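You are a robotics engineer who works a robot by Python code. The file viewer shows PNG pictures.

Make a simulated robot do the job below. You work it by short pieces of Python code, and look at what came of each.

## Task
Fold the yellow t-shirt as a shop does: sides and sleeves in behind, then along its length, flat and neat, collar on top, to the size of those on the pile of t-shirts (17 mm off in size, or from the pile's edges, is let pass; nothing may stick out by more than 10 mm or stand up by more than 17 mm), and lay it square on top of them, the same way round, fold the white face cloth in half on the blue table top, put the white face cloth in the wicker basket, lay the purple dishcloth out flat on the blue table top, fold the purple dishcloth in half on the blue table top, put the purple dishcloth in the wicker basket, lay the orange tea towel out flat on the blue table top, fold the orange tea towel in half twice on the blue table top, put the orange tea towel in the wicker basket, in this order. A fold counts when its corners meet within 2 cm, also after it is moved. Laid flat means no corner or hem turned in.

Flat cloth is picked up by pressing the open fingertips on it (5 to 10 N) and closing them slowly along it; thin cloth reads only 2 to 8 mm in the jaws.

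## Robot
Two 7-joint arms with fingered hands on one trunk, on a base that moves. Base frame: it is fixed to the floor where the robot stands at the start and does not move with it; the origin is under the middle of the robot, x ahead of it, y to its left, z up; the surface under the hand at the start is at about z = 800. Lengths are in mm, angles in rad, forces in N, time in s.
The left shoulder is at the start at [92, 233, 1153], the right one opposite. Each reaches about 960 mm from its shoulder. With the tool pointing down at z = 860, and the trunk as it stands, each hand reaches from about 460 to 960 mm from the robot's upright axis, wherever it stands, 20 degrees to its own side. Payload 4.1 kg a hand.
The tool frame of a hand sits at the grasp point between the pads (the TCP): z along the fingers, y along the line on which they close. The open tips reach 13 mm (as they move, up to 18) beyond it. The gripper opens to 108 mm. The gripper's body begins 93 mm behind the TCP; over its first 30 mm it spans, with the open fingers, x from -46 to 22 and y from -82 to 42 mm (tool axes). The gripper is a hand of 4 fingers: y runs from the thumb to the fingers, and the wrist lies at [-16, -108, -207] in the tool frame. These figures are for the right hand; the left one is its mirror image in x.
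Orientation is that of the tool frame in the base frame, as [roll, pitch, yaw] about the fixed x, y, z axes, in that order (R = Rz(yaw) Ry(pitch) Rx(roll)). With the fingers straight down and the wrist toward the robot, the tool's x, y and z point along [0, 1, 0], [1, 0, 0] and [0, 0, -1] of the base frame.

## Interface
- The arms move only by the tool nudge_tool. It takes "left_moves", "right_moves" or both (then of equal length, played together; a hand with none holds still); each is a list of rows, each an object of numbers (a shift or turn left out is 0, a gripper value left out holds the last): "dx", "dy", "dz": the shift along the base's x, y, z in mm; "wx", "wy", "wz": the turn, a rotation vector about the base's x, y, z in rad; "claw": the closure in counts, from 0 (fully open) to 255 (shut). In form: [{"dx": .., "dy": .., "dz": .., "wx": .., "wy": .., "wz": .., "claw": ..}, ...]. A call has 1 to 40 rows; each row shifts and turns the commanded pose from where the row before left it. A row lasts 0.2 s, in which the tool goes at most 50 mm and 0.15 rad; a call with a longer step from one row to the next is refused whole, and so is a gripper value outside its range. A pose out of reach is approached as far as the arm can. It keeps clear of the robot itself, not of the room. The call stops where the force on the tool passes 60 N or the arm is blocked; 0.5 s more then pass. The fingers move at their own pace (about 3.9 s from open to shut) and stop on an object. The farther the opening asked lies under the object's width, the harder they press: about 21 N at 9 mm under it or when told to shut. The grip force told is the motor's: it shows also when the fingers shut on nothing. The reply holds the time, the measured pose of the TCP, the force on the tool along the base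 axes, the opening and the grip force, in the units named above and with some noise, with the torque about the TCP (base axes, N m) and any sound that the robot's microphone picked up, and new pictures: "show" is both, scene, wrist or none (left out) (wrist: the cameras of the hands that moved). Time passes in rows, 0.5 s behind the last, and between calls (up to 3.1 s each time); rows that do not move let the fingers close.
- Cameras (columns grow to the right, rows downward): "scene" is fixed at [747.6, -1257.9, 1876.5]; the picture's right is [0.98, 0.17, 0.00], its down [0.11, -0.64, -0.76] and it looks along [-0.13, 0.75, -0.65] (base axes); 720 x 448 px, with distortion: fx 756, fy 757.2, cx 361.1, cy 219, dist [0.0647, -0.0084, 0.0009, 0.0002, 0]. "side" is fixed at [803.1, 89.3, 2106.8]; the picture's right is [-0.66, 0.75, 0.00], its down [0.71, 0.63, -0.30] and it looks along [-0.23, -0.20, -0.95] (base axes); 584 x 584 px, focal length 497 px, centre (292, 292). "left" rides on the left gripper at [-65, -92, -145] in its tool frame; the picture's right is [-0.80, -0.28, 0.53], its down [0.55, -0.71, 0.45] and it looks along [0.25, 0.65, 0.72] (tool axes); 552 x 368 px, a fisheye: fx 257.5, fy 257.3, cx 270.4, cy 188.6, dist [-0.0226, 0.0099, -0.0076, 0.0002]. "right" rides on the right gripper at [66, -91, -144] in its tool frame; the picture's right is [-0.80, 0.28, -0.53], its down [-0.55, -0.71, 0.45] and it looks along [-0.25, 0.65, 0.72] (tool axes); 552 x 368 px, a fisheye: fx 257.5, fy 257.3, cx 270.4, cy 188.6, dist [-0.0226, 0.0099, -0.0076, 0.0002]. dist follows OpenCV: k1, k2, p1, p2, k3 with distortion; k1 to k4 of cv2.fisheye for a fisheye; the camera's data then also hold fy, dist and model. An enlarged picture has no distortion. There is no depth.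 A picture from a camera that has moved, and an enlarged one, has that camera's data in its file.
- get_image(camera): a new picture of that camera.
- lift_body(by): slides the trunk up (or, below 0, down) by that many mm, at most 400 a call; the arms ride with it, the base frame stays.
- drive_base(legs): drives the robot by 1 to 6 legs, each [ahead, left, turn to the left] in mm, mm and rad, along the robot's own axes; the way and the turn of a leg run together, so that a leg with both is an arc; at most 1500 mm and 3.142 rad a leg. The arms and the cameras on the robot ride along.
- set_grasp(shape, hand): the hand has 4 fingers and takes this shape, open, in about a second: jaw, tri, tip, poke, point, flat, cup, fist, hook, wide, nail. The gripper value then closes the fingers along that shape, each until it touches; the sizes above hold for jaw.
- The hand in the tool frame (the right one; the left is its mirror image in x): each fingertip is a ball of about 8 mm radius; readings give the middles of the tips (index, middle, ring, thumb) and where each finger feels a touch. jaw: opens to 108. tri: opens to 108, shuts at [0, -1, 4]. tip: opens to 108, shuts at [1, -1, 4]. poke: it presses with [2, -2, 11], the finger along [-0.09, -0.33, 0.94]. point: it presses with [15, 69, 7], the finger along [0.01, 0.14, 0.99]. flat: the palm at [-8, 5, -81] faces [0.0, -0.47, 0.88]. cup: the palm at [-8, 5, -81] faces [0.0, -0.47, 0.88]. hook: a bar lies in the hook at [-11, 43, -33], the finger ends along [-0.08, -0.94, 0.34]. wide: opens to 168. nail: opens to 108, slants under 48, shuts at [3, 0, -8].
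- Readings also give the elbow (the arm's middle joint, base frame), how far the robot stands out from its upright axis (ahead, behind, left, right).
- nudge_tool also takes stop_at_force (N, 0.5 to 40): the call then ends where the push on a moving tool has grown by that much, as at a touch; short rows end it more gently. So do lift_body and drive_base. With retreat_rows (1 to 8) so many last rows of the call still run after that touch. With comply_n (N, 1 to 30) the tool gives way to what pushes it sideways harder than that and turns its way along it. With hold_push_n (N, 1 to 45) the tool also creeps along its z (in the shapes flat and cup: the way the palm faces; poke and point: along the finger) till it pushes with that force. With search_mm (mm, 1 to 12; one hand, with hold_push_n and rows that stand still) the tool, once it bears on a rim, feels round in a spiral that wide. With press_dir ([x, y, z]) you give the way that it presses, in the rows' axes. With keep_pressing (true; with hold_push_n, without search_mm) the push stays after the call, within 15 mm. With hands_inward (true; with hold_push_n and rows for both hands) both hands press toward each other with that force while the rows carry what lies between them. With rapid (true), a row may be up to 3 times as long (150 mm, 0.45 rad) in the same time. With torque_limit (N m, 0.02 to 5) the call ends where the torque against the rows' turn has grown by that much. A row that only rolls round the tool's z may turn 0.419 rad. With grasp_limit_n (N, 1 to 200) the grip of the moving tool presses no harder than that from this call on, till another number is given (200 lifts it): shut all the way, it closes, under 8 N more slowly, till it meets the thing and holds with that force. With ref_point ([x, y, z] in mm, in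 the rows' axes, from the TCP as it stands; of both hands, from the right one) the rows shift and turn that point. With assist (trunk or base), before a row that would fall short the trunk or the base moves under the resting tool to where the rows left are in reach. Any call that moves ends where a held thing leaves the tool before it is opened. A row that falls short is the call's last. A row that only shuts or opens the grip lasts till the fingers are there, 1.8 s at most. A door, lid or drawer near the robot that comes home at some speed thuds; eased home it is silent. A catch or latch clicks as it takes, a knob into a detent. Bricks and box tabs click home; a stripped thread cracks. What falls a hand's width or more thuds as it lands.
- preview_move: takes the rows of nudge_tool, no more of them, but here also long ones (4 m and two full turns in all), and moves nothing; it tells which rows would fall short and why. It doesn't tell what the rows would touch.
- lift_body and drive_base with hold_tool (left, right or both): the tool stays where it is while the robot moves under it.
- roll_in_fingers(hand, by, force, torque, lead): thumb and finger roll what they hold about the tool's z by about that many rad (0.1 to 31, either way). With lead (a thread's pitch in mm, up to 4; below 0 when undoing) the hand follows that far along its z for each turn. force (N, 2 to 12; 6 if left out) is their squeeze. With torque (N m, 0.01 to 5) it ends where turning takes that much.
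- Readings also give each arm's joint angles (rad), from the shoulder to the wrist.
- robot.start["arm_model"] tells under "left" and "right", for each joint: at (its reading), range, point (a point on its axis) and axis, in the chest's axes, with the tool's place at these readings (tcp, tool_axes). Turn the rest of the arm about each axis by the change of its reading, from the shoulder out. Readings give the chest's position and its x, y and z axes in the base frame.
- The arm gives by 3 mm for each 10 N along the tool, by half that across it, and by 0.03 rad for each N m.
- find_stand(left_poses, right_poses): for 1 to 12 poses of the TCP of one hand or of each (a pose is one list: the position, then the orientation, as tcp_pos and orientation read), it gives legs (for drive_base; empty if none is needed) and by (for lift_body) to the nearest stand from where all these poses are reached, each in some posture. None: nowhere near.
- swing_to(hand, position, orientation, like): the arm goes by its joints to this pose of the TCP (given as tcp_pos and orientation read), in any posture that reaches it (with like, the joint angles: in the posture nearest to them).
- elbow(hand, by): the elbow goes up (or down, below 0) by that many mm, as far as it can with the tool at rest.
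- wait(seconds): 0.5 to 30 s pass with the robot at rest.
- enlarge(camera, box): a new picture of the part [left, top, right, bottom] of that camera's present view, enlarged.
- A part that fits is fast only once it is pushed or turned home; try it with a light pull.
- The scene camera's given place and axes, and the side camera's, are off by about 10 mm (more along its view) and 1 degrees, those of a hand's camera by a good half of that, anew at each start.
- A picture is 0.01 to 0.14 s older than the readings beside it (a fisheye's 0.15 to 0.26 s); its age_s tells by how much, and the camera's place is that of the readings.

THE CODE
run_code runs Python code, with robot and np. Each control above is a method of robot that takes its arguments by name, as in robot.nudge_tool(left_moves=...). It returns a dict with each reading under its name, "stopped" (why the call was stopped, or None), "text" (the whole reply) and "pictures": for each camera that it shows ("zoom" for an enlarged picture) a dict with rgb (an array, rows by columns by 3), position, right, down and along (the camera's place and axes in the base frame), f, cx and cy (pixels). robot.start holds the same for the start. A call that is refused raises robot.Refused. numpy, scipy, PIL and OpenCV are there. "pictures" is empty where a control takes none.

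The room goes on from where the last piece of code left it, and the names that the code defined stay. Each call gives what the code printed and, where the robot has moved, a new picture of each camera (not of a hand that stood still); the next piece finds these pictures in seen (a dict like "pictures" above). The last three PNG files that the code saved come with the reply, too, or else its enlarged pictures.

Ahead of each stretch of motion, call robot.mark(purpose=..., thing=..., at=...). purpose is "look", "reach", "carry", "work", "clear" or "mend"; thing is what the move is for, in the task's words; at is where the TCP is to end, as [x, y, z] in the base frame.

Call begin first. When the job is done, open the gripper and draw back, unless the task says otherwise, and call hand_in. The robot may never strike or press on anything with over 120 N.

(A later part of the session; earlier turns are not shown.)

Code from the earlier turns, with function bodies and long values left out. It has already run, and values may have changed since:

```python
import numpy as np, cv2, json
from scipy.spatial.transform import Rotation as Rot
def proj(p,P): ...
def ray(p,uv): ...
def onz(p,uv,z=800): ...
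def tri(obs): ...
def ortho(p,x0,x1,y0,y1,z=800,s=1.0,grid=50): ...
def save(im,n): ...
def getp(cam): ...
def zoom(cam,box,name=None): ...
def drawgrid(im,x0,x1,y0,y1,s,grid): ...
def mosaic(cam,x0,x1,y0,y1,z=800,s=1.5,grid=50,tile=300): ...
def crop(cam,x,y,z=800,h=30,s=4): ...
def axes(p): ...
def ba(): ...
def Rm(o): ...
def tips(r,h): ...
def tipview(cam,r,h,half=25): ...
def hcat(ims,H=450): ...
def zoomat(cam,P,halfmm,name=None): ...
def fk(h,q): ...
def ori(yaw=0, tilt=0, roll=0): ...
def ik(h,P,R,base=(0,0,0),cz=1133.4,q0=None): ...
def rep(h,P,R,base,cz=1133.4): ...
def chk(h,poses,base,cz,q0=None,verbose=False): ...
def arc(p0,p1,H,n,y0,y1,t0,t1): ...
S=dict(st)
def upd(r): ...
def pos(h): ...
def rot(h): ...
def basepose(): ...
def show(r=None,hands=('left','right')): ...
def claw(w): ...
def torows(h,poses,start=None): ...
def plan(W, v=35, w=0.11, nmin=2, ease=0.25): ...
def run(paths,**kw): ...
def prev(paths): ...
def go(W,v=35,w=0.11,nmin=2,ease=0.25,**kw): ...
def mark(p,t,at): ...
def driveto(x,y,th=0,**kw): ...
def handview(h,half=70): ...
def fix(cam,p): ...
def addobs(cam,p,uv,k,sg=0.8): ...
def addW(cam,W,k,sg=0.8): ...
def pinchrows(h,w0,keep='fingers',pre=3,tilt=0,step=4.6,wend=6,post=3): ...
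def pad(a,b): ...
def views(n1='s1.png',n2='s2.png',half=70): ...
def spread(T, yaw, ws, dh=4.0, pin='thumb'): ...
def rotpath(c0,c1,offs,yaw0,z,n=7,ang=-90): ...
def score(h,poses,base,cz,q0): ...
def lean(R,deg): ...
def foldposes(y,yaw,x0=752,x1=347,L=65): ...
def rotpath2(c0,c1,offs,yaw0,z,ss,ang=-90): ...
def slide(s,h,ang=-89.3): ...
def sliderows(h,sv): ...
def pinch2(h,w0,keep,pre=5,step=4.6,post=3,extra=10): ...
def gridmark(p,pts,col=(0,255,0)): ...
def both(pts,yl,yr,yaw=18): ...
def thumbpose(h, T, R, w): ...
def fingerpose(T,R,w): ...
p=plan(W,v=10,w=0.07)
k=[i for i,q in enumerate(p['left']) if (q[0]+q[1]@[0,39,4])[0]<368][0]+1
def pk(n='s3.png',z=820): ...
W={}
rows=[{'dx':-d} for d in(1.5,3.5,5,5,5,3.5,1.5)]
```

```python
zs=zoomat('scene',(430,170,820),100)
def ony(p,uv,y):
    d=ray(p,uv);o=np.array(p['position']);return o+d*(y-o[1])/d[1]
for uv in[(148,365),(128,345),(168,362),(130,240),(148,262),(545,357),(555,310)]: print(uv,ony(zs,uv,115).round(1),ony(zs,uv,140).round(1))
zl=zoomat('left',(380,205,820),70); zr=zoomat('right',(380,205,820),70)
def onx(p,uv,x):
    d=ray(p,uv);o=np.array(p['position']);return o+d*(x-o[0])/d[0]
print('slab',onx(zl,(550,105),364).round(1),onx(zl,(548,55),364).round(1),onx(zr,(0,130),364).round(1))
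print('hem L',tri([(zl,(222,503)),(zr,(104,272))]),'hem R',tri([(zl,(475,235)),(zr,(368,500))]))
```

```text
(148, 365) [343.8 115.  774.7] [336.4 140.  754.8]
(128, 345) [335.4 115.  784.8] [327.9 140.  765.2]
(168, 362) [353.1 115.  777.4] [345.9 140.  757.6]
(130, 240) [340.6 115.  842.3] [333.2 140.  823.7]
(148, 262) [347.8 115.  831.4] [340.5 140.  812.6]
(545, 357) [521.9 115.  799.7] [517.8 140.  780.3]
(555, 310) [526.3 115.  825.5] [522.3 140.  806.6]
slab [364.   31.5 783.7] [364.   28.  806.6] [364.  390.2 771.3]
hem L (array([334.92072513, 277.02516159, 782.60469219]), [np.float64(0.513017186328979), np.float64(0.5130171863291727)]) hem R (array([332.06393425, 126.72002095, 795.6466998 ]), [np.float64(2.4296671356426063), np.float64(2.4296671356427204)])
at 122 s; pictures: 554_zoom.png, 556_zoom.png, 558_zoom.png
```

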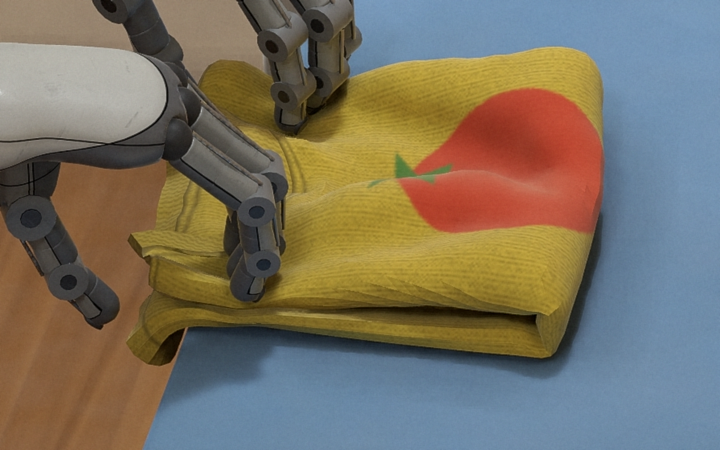

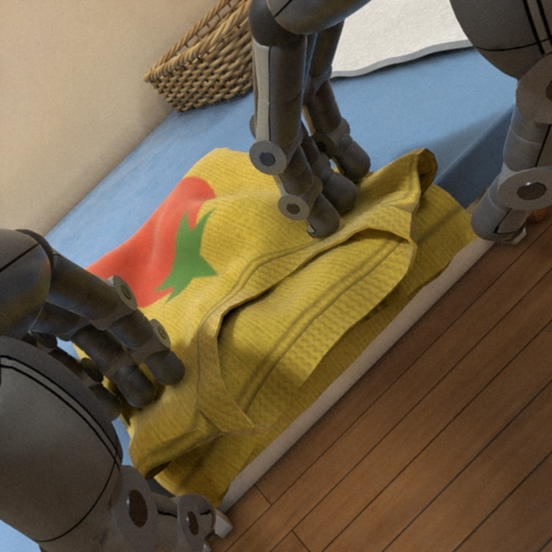

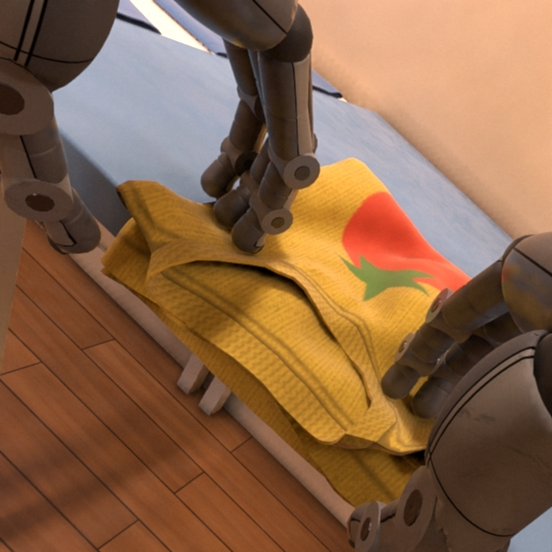

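```python
def pose2(Fp,xT,zT,yaw):
    dh=(Fp[0]-xT)/np.cos(np.radians(yaw)); dz=Fp[2]-zT; g=np.hypot(dh,dz); R=ori(yaw,np.degrees(np.arctan2(dz,dh)))
    return fingerpose(Fp,R,g-16)
mark('reach','yellow t-shirt',[357,264,808])
W={}
for h,s,y in(('left',-1,260.5),('right',1,142.5)):
    W[h]=[pose2((xf,y,zf),xT,zT,18*s) for xf,zf,xT,zT in[(382,819,317,782),(380,819,324,757),(378,820,344,747),(378,821,360,753)]]
p=plan(W,v=7,w=0.06)
# openings follow the path smoothly
def smoothclaw(p,W):
    for h in p:
        wp=[(pos(h),rot(h),claw(S[h+'_grip_width']))]+W[h]
        ang=lambda R:Rot.from_matrix(R@wp[0][1].T).magnitude()
        xs=[ang(a[1]) for a in wp]; cs=[a[2] for a in wp]
        p[h]=[(P,R,float(round(np.interp(ang(R),xs,cs)))) for P,R,_ in p[h]]
    return p
p=smoothclaw(p,W); prev(p); print([q[2] for q in p['left']])
r=run(p); show(); print(tips(S,'left').round(),tips(S,'right').round())
save(np.hstack([zoomat('left',(350,205,790),60)['rgb'],zoomat('right',(350,205,790),60)['rgb']]),'s1.png'); zoomat('scene',(380,140,800),70,'s2.png')
```

```text
rows 23 every row is in reach
left fingertips at the last pose, as now bent (base frame): [[375.0, 252.0, 818.0], [380.0, 270.0, 818.0], [381.0, 288.0, 819.0], [360.0, 269.0, 755.0]]
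right fingertips at the last pose, as now bent (base frame): [[374.0, 151.0, 818.0], [380.0, 133.0, 818.0], [382.0, 115.0, 819.0], [360.0, 134.0, 754.0]]
[137.0, 134.0, 130.0, 125.0, 119.0, 112.0, 107.0, 104.0, 100.0, 97.0, 94.0, 91.0, 93.0, 95.0, 97.0, 99.0, 100.0, 106.0, 113.0, 118.0, 122.0, 125.0, 126.0]
t 126.9 stopped None base [-35.6, 174.3, 0.001] cz 1247.8
  left [364.3, 265.2, 787.9] yaw/tilt/roll [-17.3  74.2  -0.8] F [0.7, 4.0, 1.1] w 55.1 gf 0.1 q [ 0.22  0.65 -1.5   1.5  -1.86 -1.45  2.41]
     tips [[-9.3, 36.0, 4.8], [9.7, 36.2, 4.0], [27.9, 36.5, -0.1], [2.9, -34.9, 3.3]] {}
  right [365.2, 138.0, 786.9] yaw/tilt/roll [18.1 73.9 -0.2] F [0.3, -0.3, 0.0] w 55.1 gf 0.0 q [-0.03  0.49 -1.11  1.48 -2.17 -1.14  2.46]
     tips [[8.4, 34.7, 3.6], [-10.2, 36.2, 4.3], [-28.4, 36.1, -0.1], [-2.8, -35.0, 3.4]] {}
[[375. 252. 821.]
 [380. 270. 822.]
 [382. 289. 823.]
 [359. 270. 753.]] [[375. 150. 819.]
 [382. 133. 820.]
 [383. 114. 822.]
 [360. 133. 752.]]
at 127 s; pictures: scene, right, left, side, s1.png, s2.png
```

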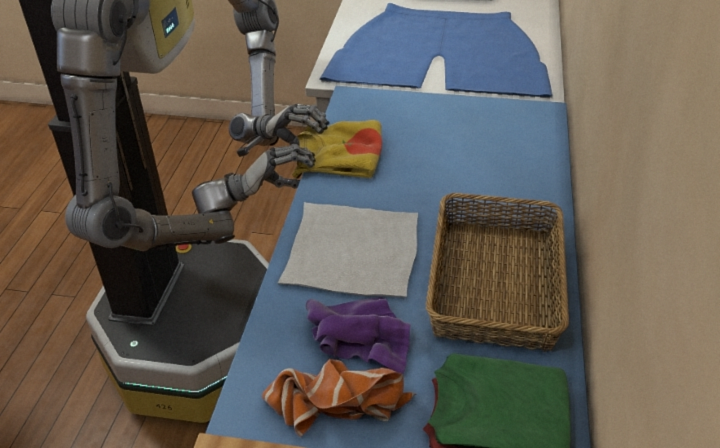

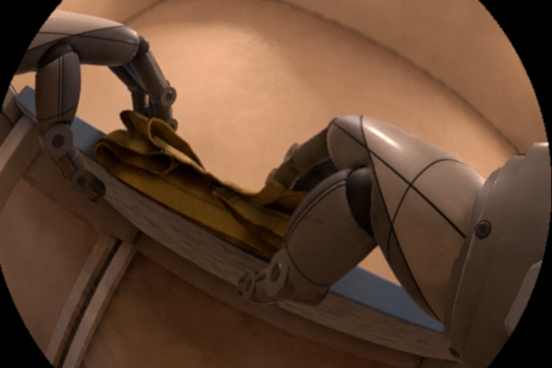

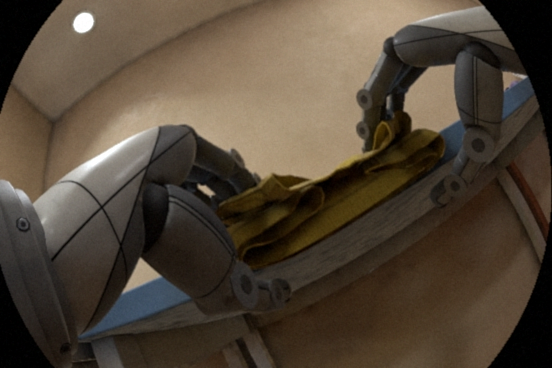

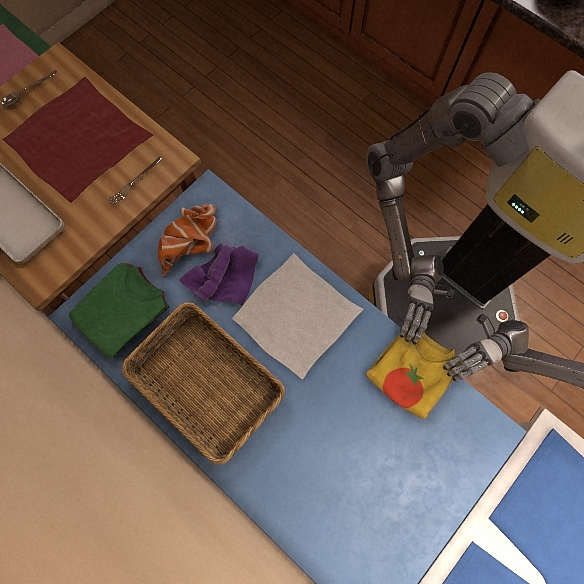

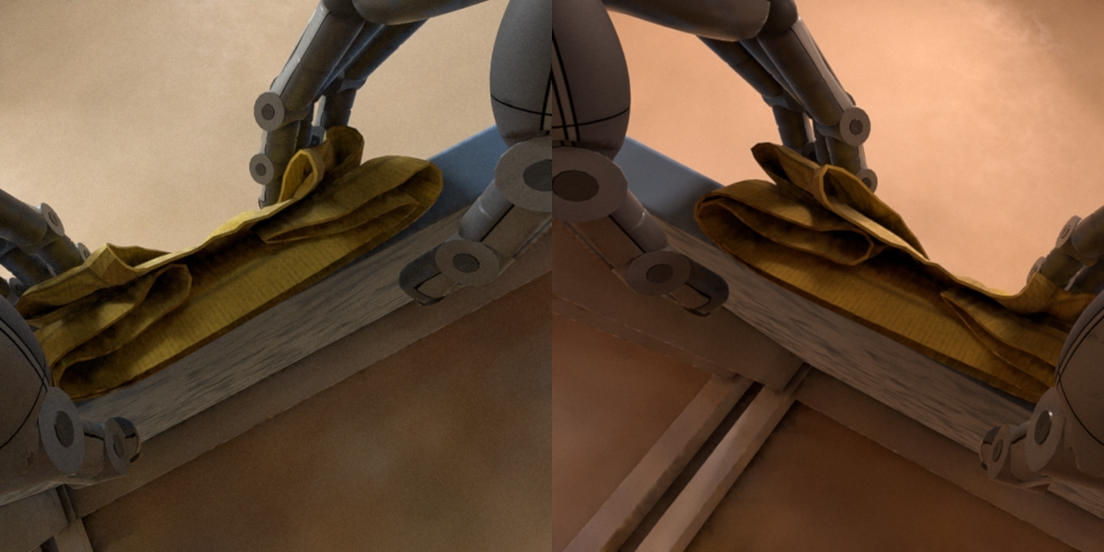

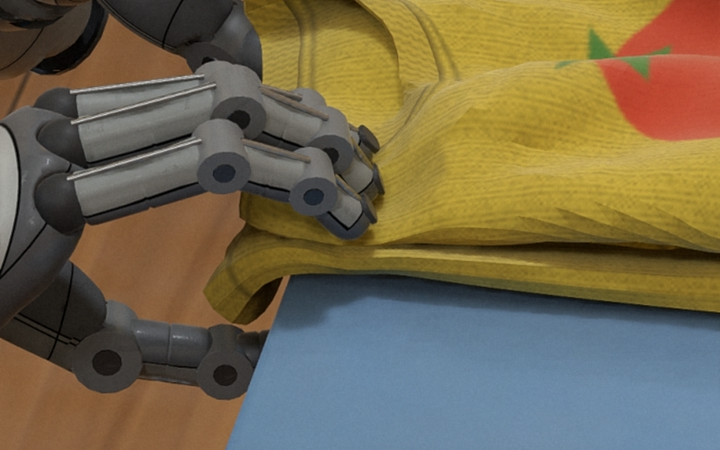

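```python
zl=zoomat('left',(350,205,790),60); print(onx(zl,(470,203),364).round(1),onx(zl,(480,135),364).round(1))
W={}
for h,s,y in(('left',-1,268),('right',1,136)):
    W[h]=[thumbpose(h,(x,y,z),ori(18*s,t),w) for x,z,t,w in[(354,762,74,55),(350,771,74,52),(343,780,72,48),(338,790,70,44),(343,795,68,42),(352,796,66,40)]]
r=go(W,v=5,w=0.05); show(); print(tips(S,'left').round(),tips(S,'right').round())
save(np.hstack([zoomat('left',(350,205,810),60)['rgb'],zoomat('right',(350,205,810),60)['rgb']]),'s1.png'); zoomat('scene',(380,140,810),70,'s2.png')
```

```text
[364.   92.7 771.1] [364.   64.  796.4]
t 130.2 stopped None base [-35.6, 174.3, 0.001] cz 1247.6
  left [360.3, 265.1, 822.9] yaw/tilt/roll [-17.6  66.2  -0.3] F [0.8, 2.7, 0.9] w 40.1 gf 0.0 q [ 0.22  0.74 -1.51  1.75 -1.72 -1.33  2.22]
     tips [[-8.4, 27.2, 4.6], [9.7, 28.7, 3.5], [28.6, 28.0, 0.1], [2.2, -27.4, 3.4]] {}
  right [360.0, 138.6, 823.3] yaw/tilt/roll [17.8 66.2  0.1] F [0.5, 1.0, -0.9] w 40.5 gf 0.1 q [-0.11  0.54 -1.06  1.73 -2.03 -0.93  2.26]
     tips [[8.9, 28.2, 4.1], [-10.1, 27.7, 4.2], [-28.3, 28.1, 0.0], [-1.7, -27.7, 3.5]] {}
[[372. 252. 846.]
 [377. 270. 848.]
 [380. 289. 848.]
 [353. 270. 796.]] [[372. 152. 847.]
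 [377. 134. 847.]
 [379. 115. 849.]
 [353. 135. 797.]]
at 130 s; pictures: scene, right, left, side, s1.png, s2.png
```

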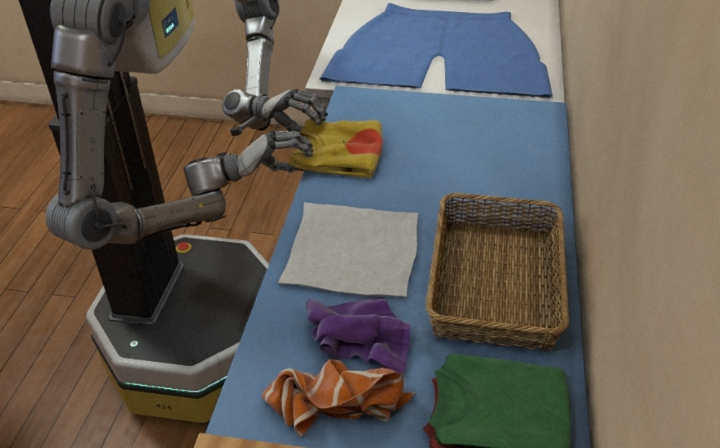

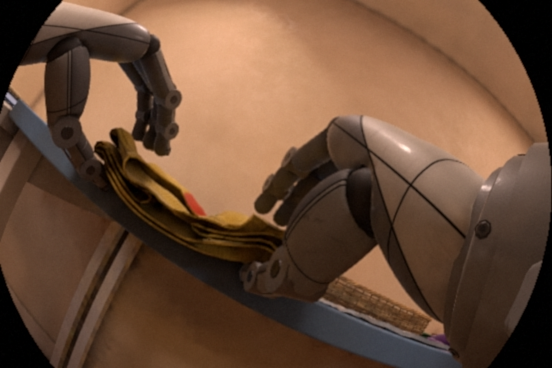

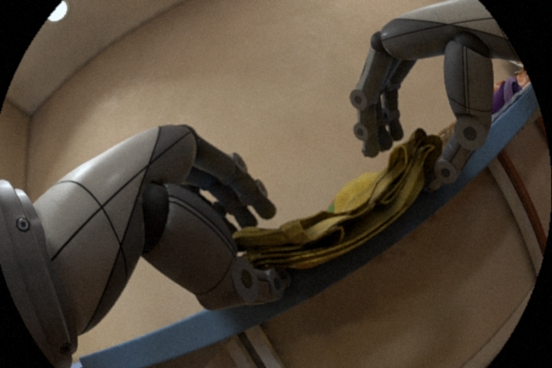

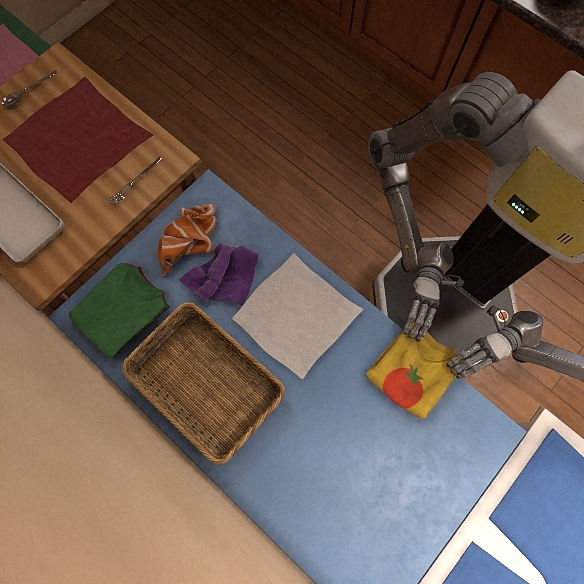

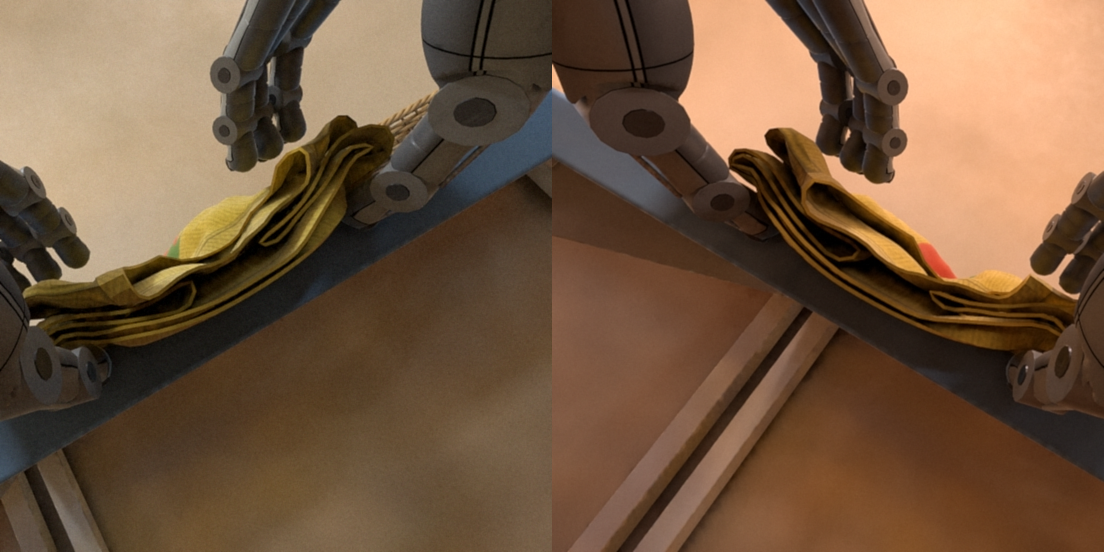

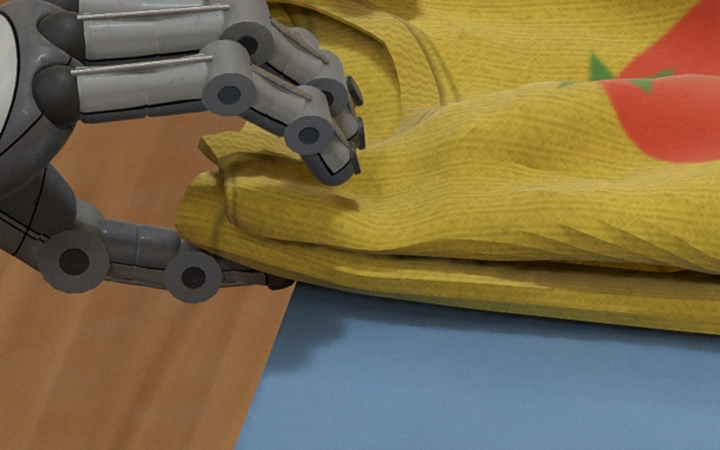

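```python
mark('reach','yellow t-shirt',[368,266,822])
W={}
for h,s,y in(('left',-1,262),('right',1,141)):
    W[h]=[pose2((xf,y,zf),xT,zT,18*s) for xf,zf,xT,zT in[(379,843,352,803),(382,835,352,810),(382,829,354,816)]]
p=plan(W,v=4,w=0.06); p=smoothclaw(p,W)
for h in p:
    P,R,_=p[h][-1]; p[h]+=[(P,R,claw(8)),(P,R,255),(P,R,255),(P,R,255)]
r=run(p,grasp_limit_n=11); show(); print(tips(S,'left').round(),tips(S,'right').round())
save(np.hstack([zoomat('left',(360,205,825),60)['rgb'],zoomat('right',(360,205,825),60)['rgb']]),'s1.png'); zoomat('scene',(420,140,820),90,'s2.png')
```

```text
t 135.3 stopped None base [-35.6, 174.3, 0.001] cz 1248.0
  left [366.7, 267.5, 826.1] yaw/tilt/roll [-18.4  24.1   0.1] F [-0.5, 1.4, 0.0] w 10.2 gf 10.6 q [ 0.29  0.82 -1.47  2.26 -0.72 -1.22  1.5 ]
     tips [[-7.6, 11.6, 3.1], [9.8, 13.2, 3.9], [26.8, 8.9, 0.0], [-1.1, -9.7, 1.8]] {}
  right [366.8, 136.7, 825.8] yaw/tilt/roll [18.1 24.   0.1] F [0.3, 0.0, 1.7] w 8.8 gf 11.0 q [-0.13  0.42 -1.04  2.21 -0.68 -1.02  0.91]
     tips [[7.9, 11.1, 3.1], [-9.8, 12.0, 4.3], [-26.6, 7.0, 1.1], [1.5, -9.0, 1.2]] {}
[[376. 257. 828.]
 [383. 272. 828.]
 [383. 290. 830.]
 [359. 269. 820.]] [[375. 148. 827.]
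 [382. 131. 827.]
 [382. 114. 828.]
 [359. 136. 821.]]
at 135 s; pictures: scene, right, left, side, s1.png, s2.png
```

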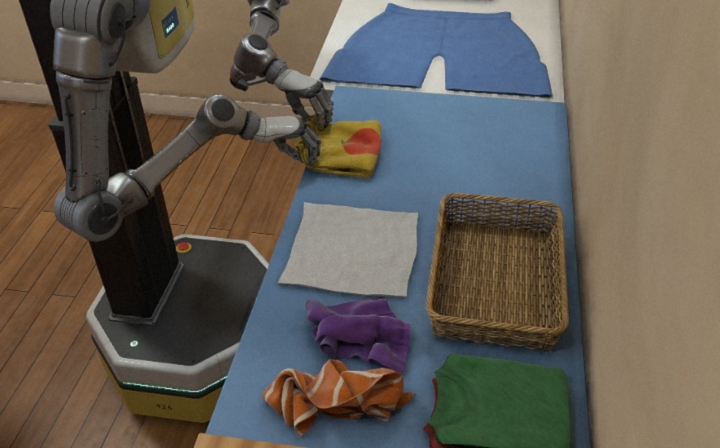

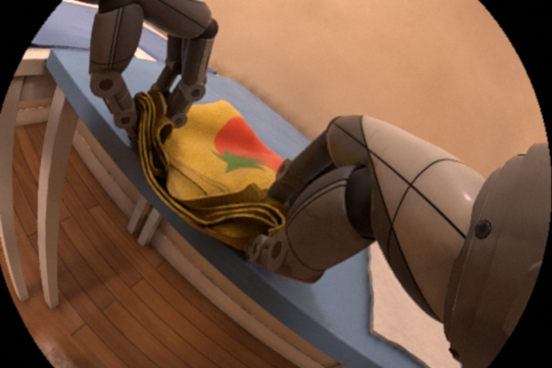

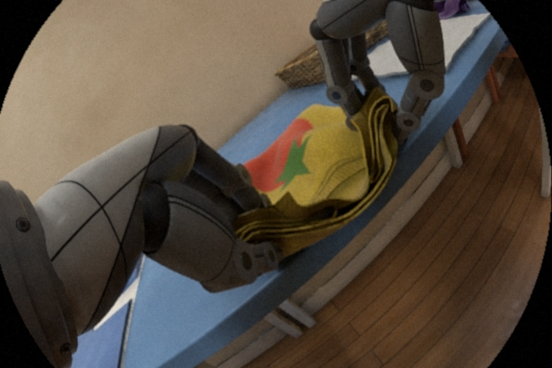

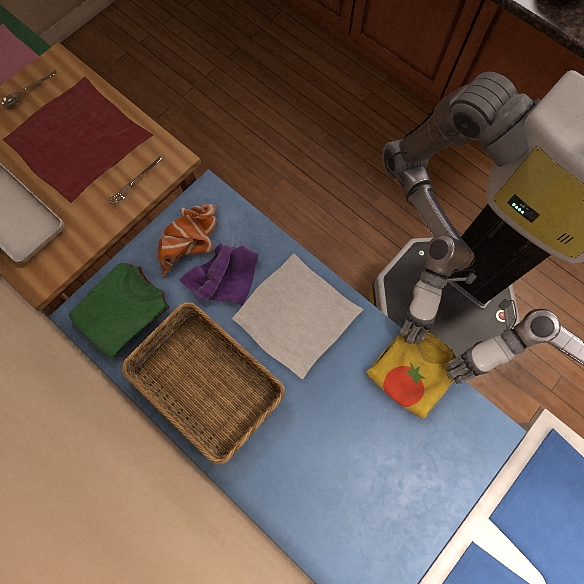

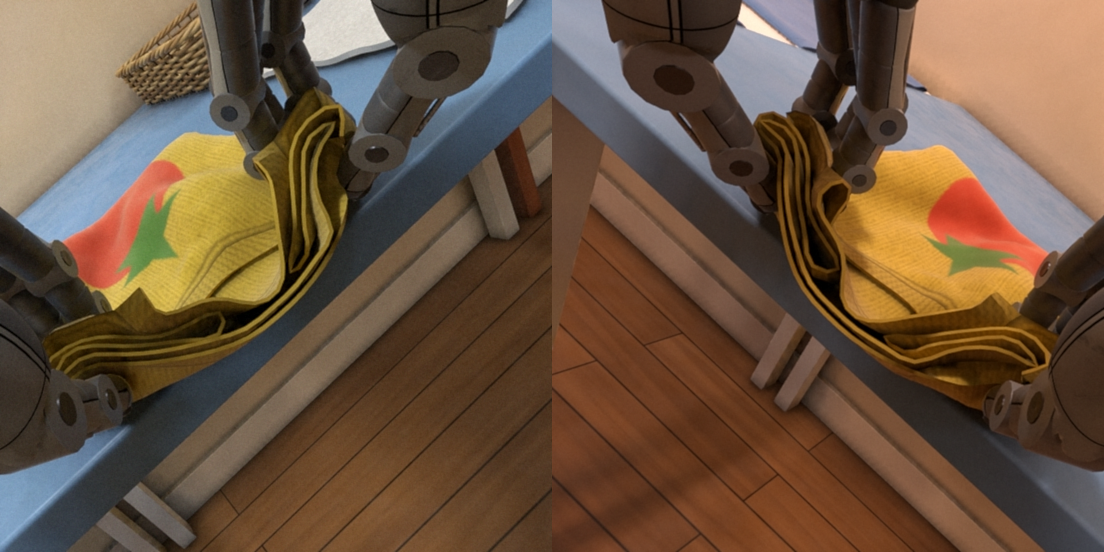

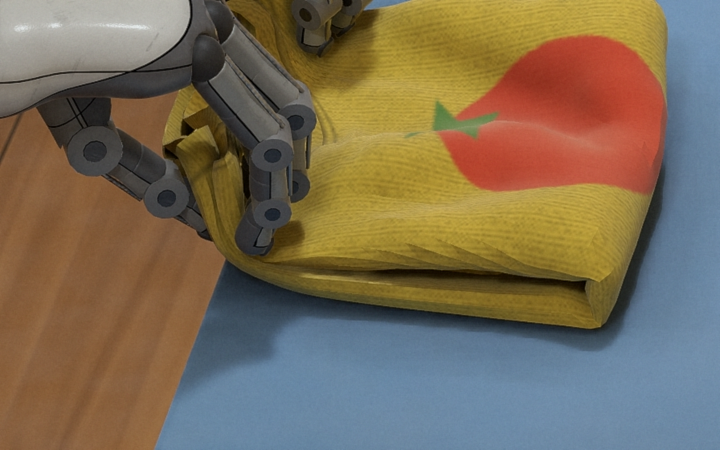

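```python
mark('carry','yellow t-shirt',[770,-422,865])
def pair(pts,yc,half=67,yaw=15):
    return {'left':[((x,yc+dy+half,z),ori(-yaw,t)) for x,dy,z,t in pts],'right':[((x,yc+dy-half,z),ori(yaw,t)) for x,dy,z,t in pts]}
p=plan(pair([(385,0,875,27),(450,0,950,30),(530,0,1010,33),(600,0,1090,35)],202),v=20); prev(p)
r=run(p); show()
zoomat('scene',(620,200,1000),150,'s2.png'); save(np.hstack([zoomat('left',(620,205,1000),170)['rgb'],zoomat('side',(620,205,1000),150)['rgb'][:552,:552]]),'s1.png')
```

```text
rows 24 every row is in reach
left fingertips at the last pose, as now bent (base frame): [[610.0, 258.0, 1093.0], [615.0, 275.0, 1094.0], [613.0, 293.0, 1094.0], [594.0, 269.0, 1083.0]]
right fingertips at the last pose, as now bent (base frame): [[608.0, 145.0, 1093.0], [614.0, 128.0, 1093.0], [613.0, 110.0, 1093.0], [593.0, 134.0, 1083.0]]
t 140.8 stopped None base [-35.6, 174.3, 0.001] cz 1248.0
  left [600.8, 268.7, 1089.6] yaw/tilt/roll [-15.   34.6   0.1] F [-0.2, 1.5, 0.0] w 4.8 gf 11.1 q [ 0.86  0.88 -1.06  2.29 -0.01 -1.28  1.34]
     tips [[-8.3, 12.3, 5.1], [10.0, 11.8, 4.9], [26.6, 4.2, -0.1], [-0.1, -7.8, 3.1]] {}
  right [599.8, 134.5, 1089.8] yaw/tilt/roll [14.9 34.7 -0. ] F [0.2, -2.0, -1.9] w 1.4 gf 11.4 q [ 0.58  0.28 -0.64  2.21 -0.14 -1.42  0.68]
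     tips [[8.6, 10.6, 5.1], [-10.2, 11.0, 5.5], [-26.5, 3.1, -0.1], [0.3, -8.8, 1.9]] {}
at 141 s; pictures: scene, right, left, side, s2.png, s1.png
```

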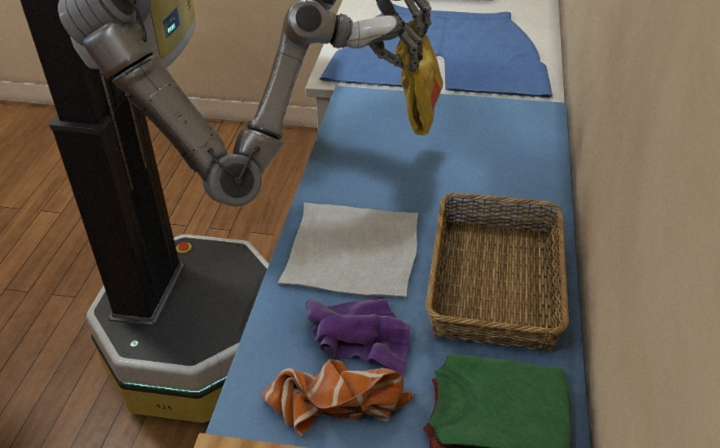

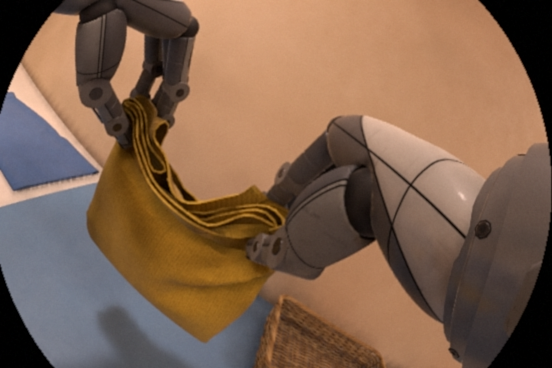

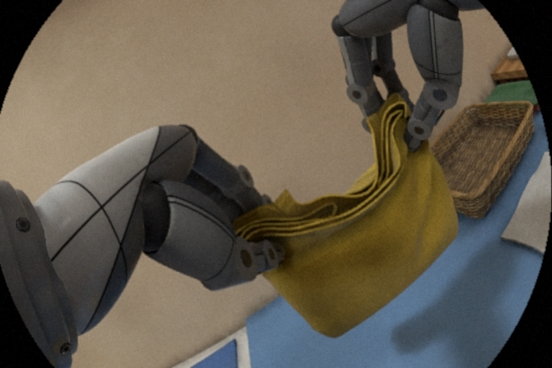

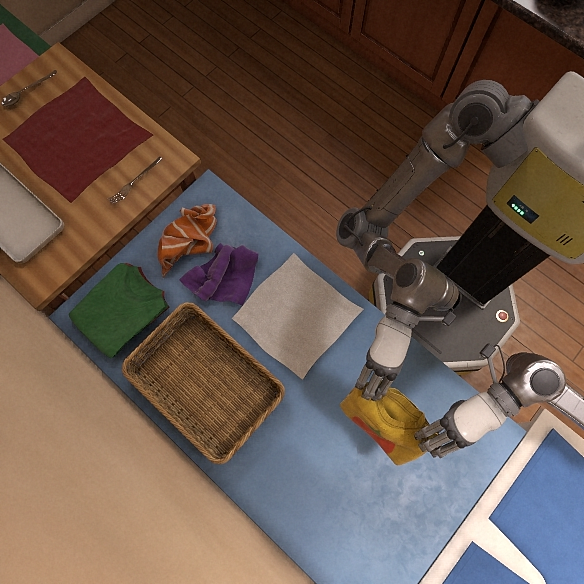

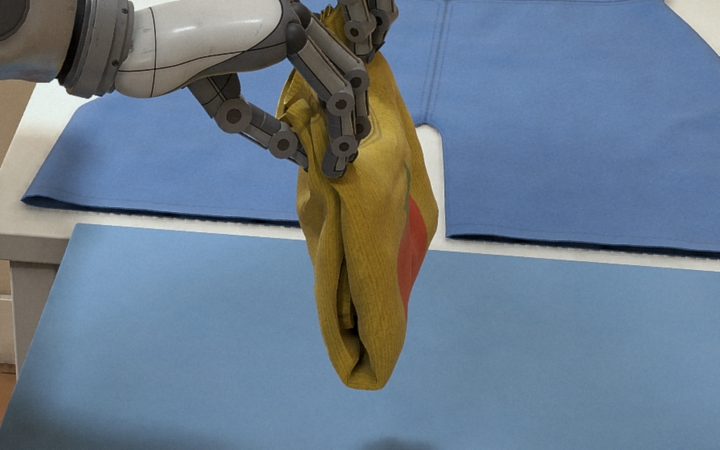

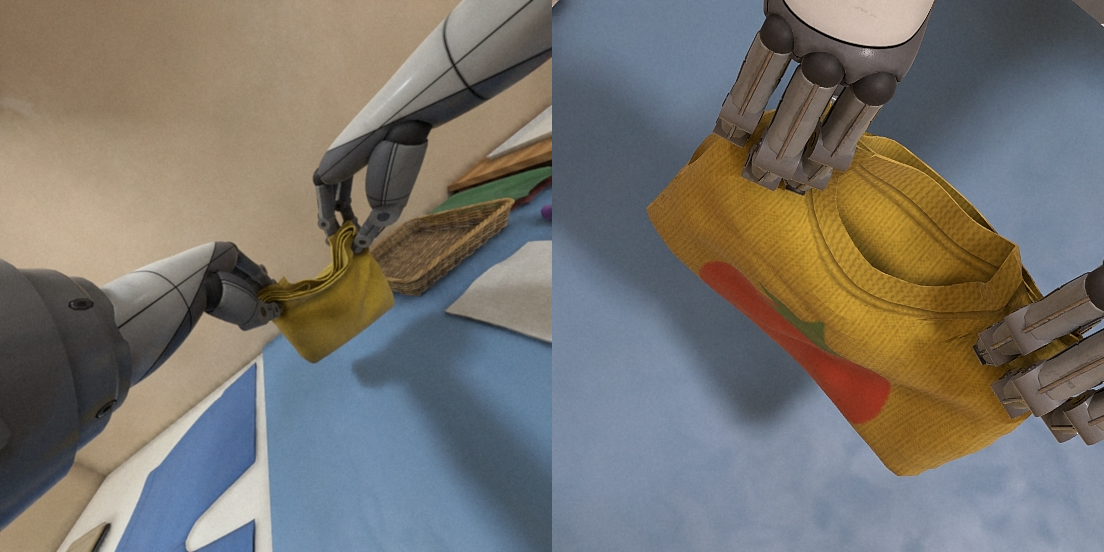

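```python
zs=zoomat('scene',(620,200,1000),150); print(ony(zs,(365,388),112).round(1),ony(zs,(345,383),112).round(1),ony(zs,(385,383),112).round(1))
mark('carry','yellow t-shirt',[770,-422,865])
r=driveto(0,-490,0); show()
```

```text
[635.4 112.  932.1] [622.4 112.  934.7] [648.1 112.  937.3]
t 145.7 stopped None base [4.2, -492.1, -0.001] cz 1248.0
  left [635.3, -395.9, 1089.8] yaw/tilt/roll [-15.   34.7   0.1] F [-0.3, 0.8, 0.9] w 4.8 gf 10.9 q [ 0.86  0.88 -1.06  2.3  -0.02 -1.28  1.34]
     tips [[-8.3, 12.3, 5.1], [10.0, 11.8, 4.9], [26.6, 4.2, -0.1], [-0.1, -7.8, 3.1]] {}
  right [634.8, -530.2, 1089.8] yaw/tilt/roll [14.9 34.7 -0. ] F [1.5, -1.2, -1.8] w 1.7 gf 11.0 q [ 0.58  0.28 -0.64  2.21 -0.14 -1.42  0.68]
     tips [[8.6, 10.6, 5.1], [-10.2, 11.0, 5.5], [-26.5, 3.1, -0.1], [0.3, -8.8, 1.9]] {}
at 146 s; pictures: scene, right, left, side, 596_zoom.png
```

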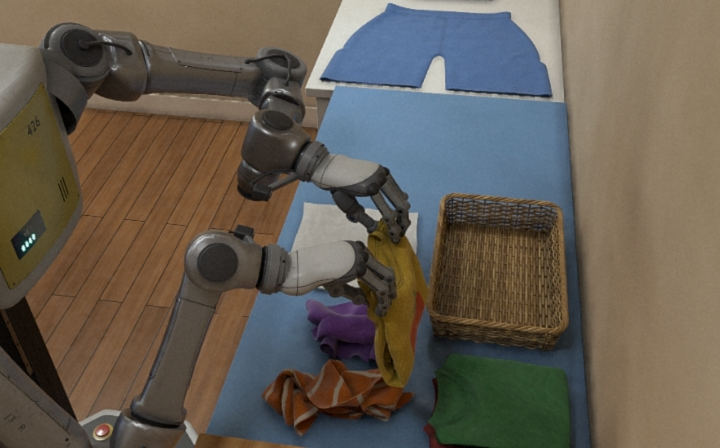

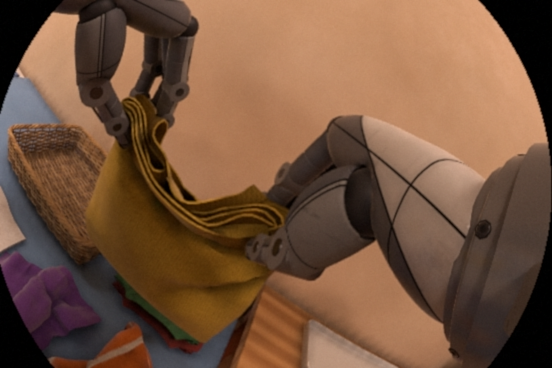

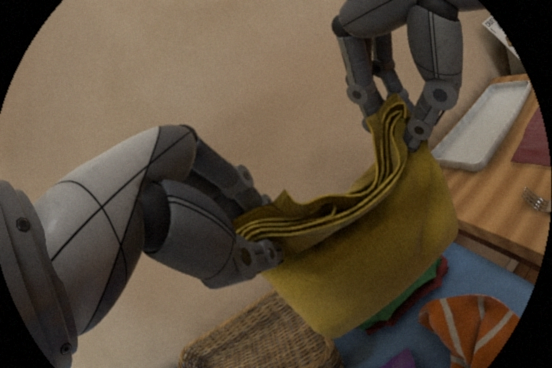

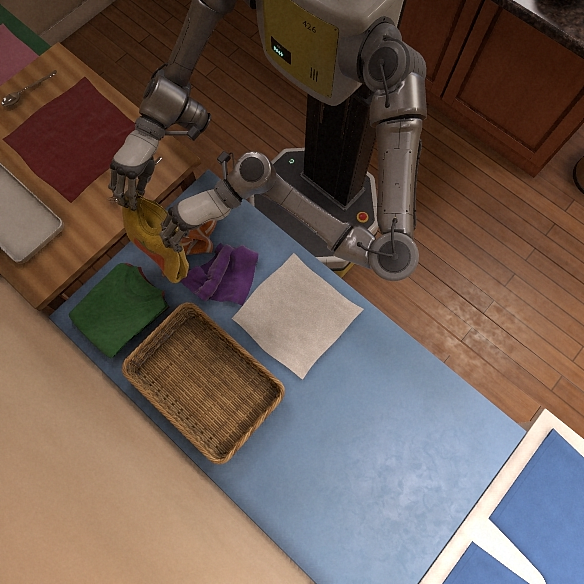

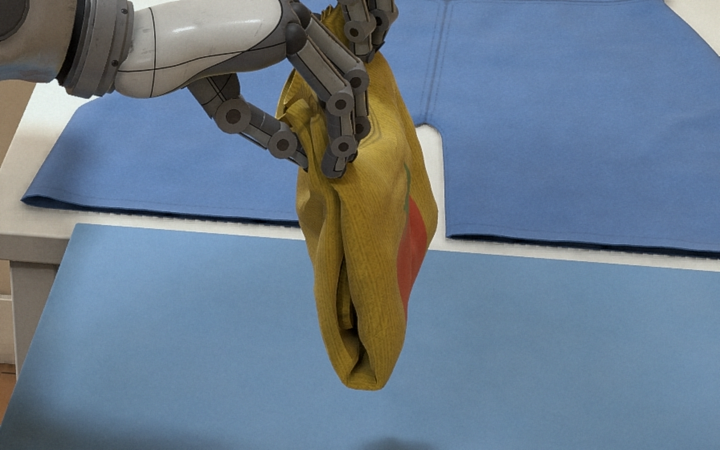

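```python
save(np.hstack([mosaic('side',690,1000,-620,-360,z=836,s=2.5,grid=20),mosaic('scene',690,1000,-620,-360,z=836,s=2.5,grid=20)]),'s1.png')
save(np.hstack([zoomat('left',(700,-490,820),60)['rgb'],zoomat('right',(700,-490,820),60)['rgb']]),'s2.png')
```

```text
at 146 s; pictures: s1.png, s2.png
```

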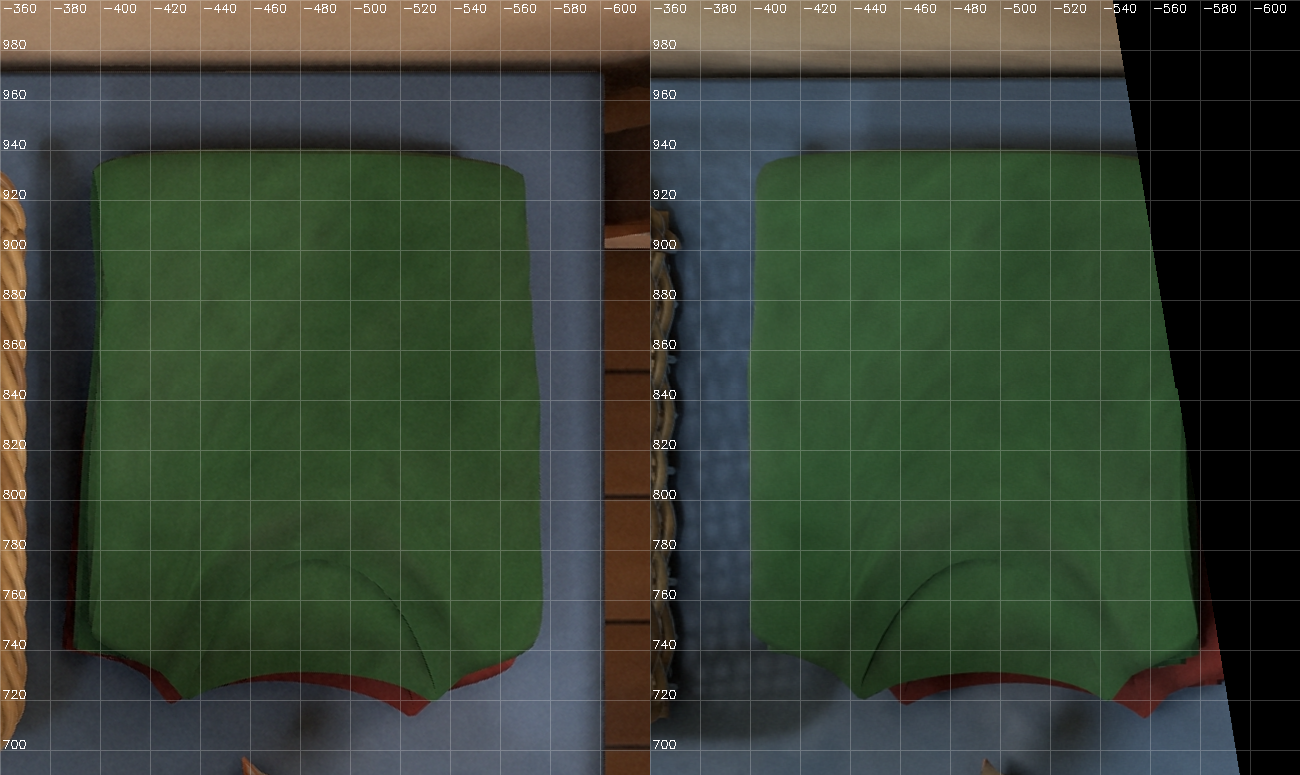

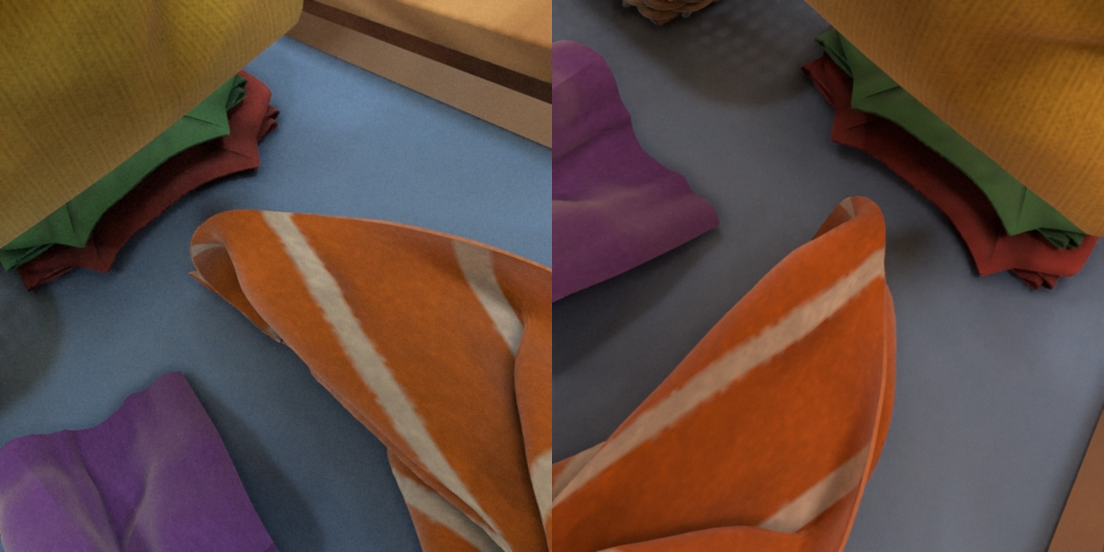

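```python
zl=zoomat('left',(700,-490,820),60); zr=zoomat('right',(700,-490,820),60)
print(tri([(zl,(83,247)),(zr,(300,108))]),tri([(zl,(230,134)),(zr,(456,235))]))
p=plan(pair([(740,-3,1075,35),(860,-8,1040,33),(905,-8,1008,30),(906,-8,990,30),(880,-5,979,32),(840,-2,950,34)],-486),v=22); prev(p)
```

```text
(array([ 725.23101209, -436.60461818,  820.20752452]), [np.float64(0.5135730889421708), np.float64(0.5135730889420018)]) (array([ 721.64283522, -537.28442603,  823.08341797]), [np.float64(0.46956299744666846), np.float64(0.46956299744648344)])
rows 24 every row is in reach
left fingertips at the last pose, as now bent (base frame): [[849.0, -433.0, 952.0], [854.0, -415.0, 953.0], [850.0, -396.0, 952.0], [834.0, -421.0, 943.0]]
right fingertips at the last pose, as now bent (base frame): [[848.0, -545.0, 952.0], [854.0, -562.0, 952.0], [849.0, -581.0, 952.0], [834.0, -556.0, 943.0]]
at 146 s; pictures: scene, side, 610_zoom.png, 612_zoom.png
```

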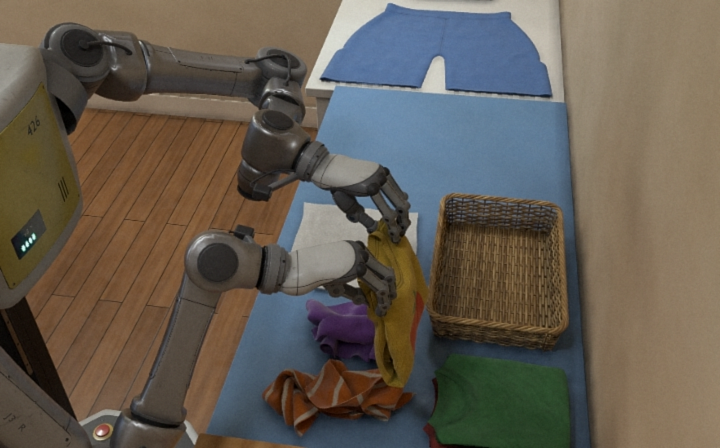

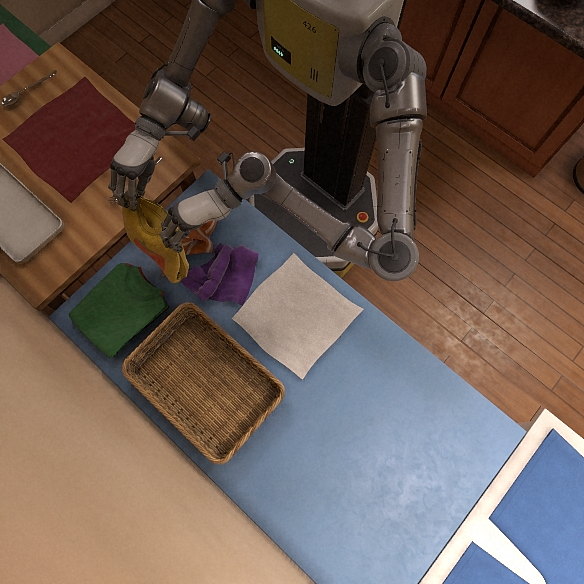

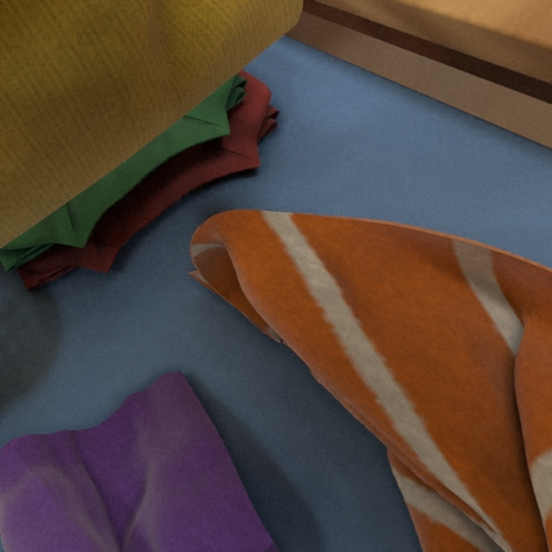

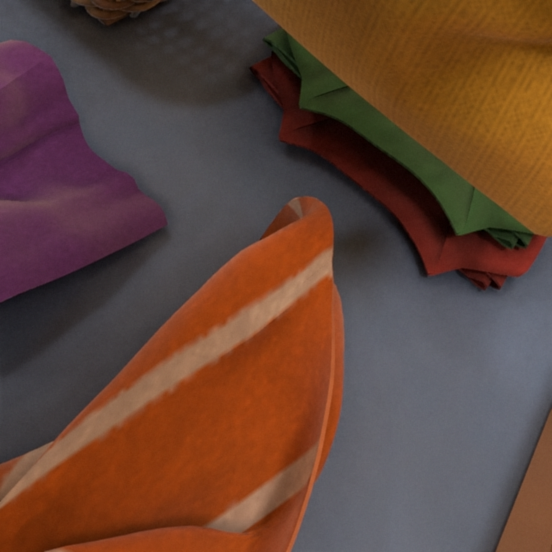

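```python
mark('carry','yellow t-shirt',[773,-419,862])
r=go(pair([(740,8,1078,35),(860,0,1045,33),(903,0,1015,31),(905,0,997,30)],-486),v=22); show()
zoomat('scene',(900,-480,900),110,'s2.png'); save(np.hstack([zoomat('left',(930,-487,850),100)['rgb'],zoomat('right',(930,-487,850),100)['rgb']]),'s1.png'); zoomat('side',(900,-480,900),140,'s3.png')
```

```text
t 150.9 stopped None base [4.2, -492.1, -0.001] cz 1248.0
  left [905.4, -419.8, 996.7] yaw/tilt/roll [-15.1  30.1  -0.2] F [-0.1, 1.0, 0.0] w 4.4 gf 10.6 q [ 1.1   0.51 -1.13  1.15  0.18 -0.59  1.18]
     tips [[-8.3, 12.3, 5.1], [10.0, 11.8, 4.9], [26.6, 4.2, -0.1], [-0.1, -7.8, 3.1]] {}
  right [904.7, -553.5, 997.1] yaw/tilt/roll [15.  29.9  0. ] F [-0.9, 0.0, -0.5] w 2.0 gf 11.7 q [ 0.92  0.24 -0.55  1.13  0.14 -0.72  0.58]
     tips [[8.6, 10.6, 5.1], [-10.2, 11.0, 5.5], [-26.5, 3.1, -0.1], [0.6, -10.8, 2.9]] {}
at 151 s; pictures: scene, right, left, side, s2.png, s1.png, s3.png
```

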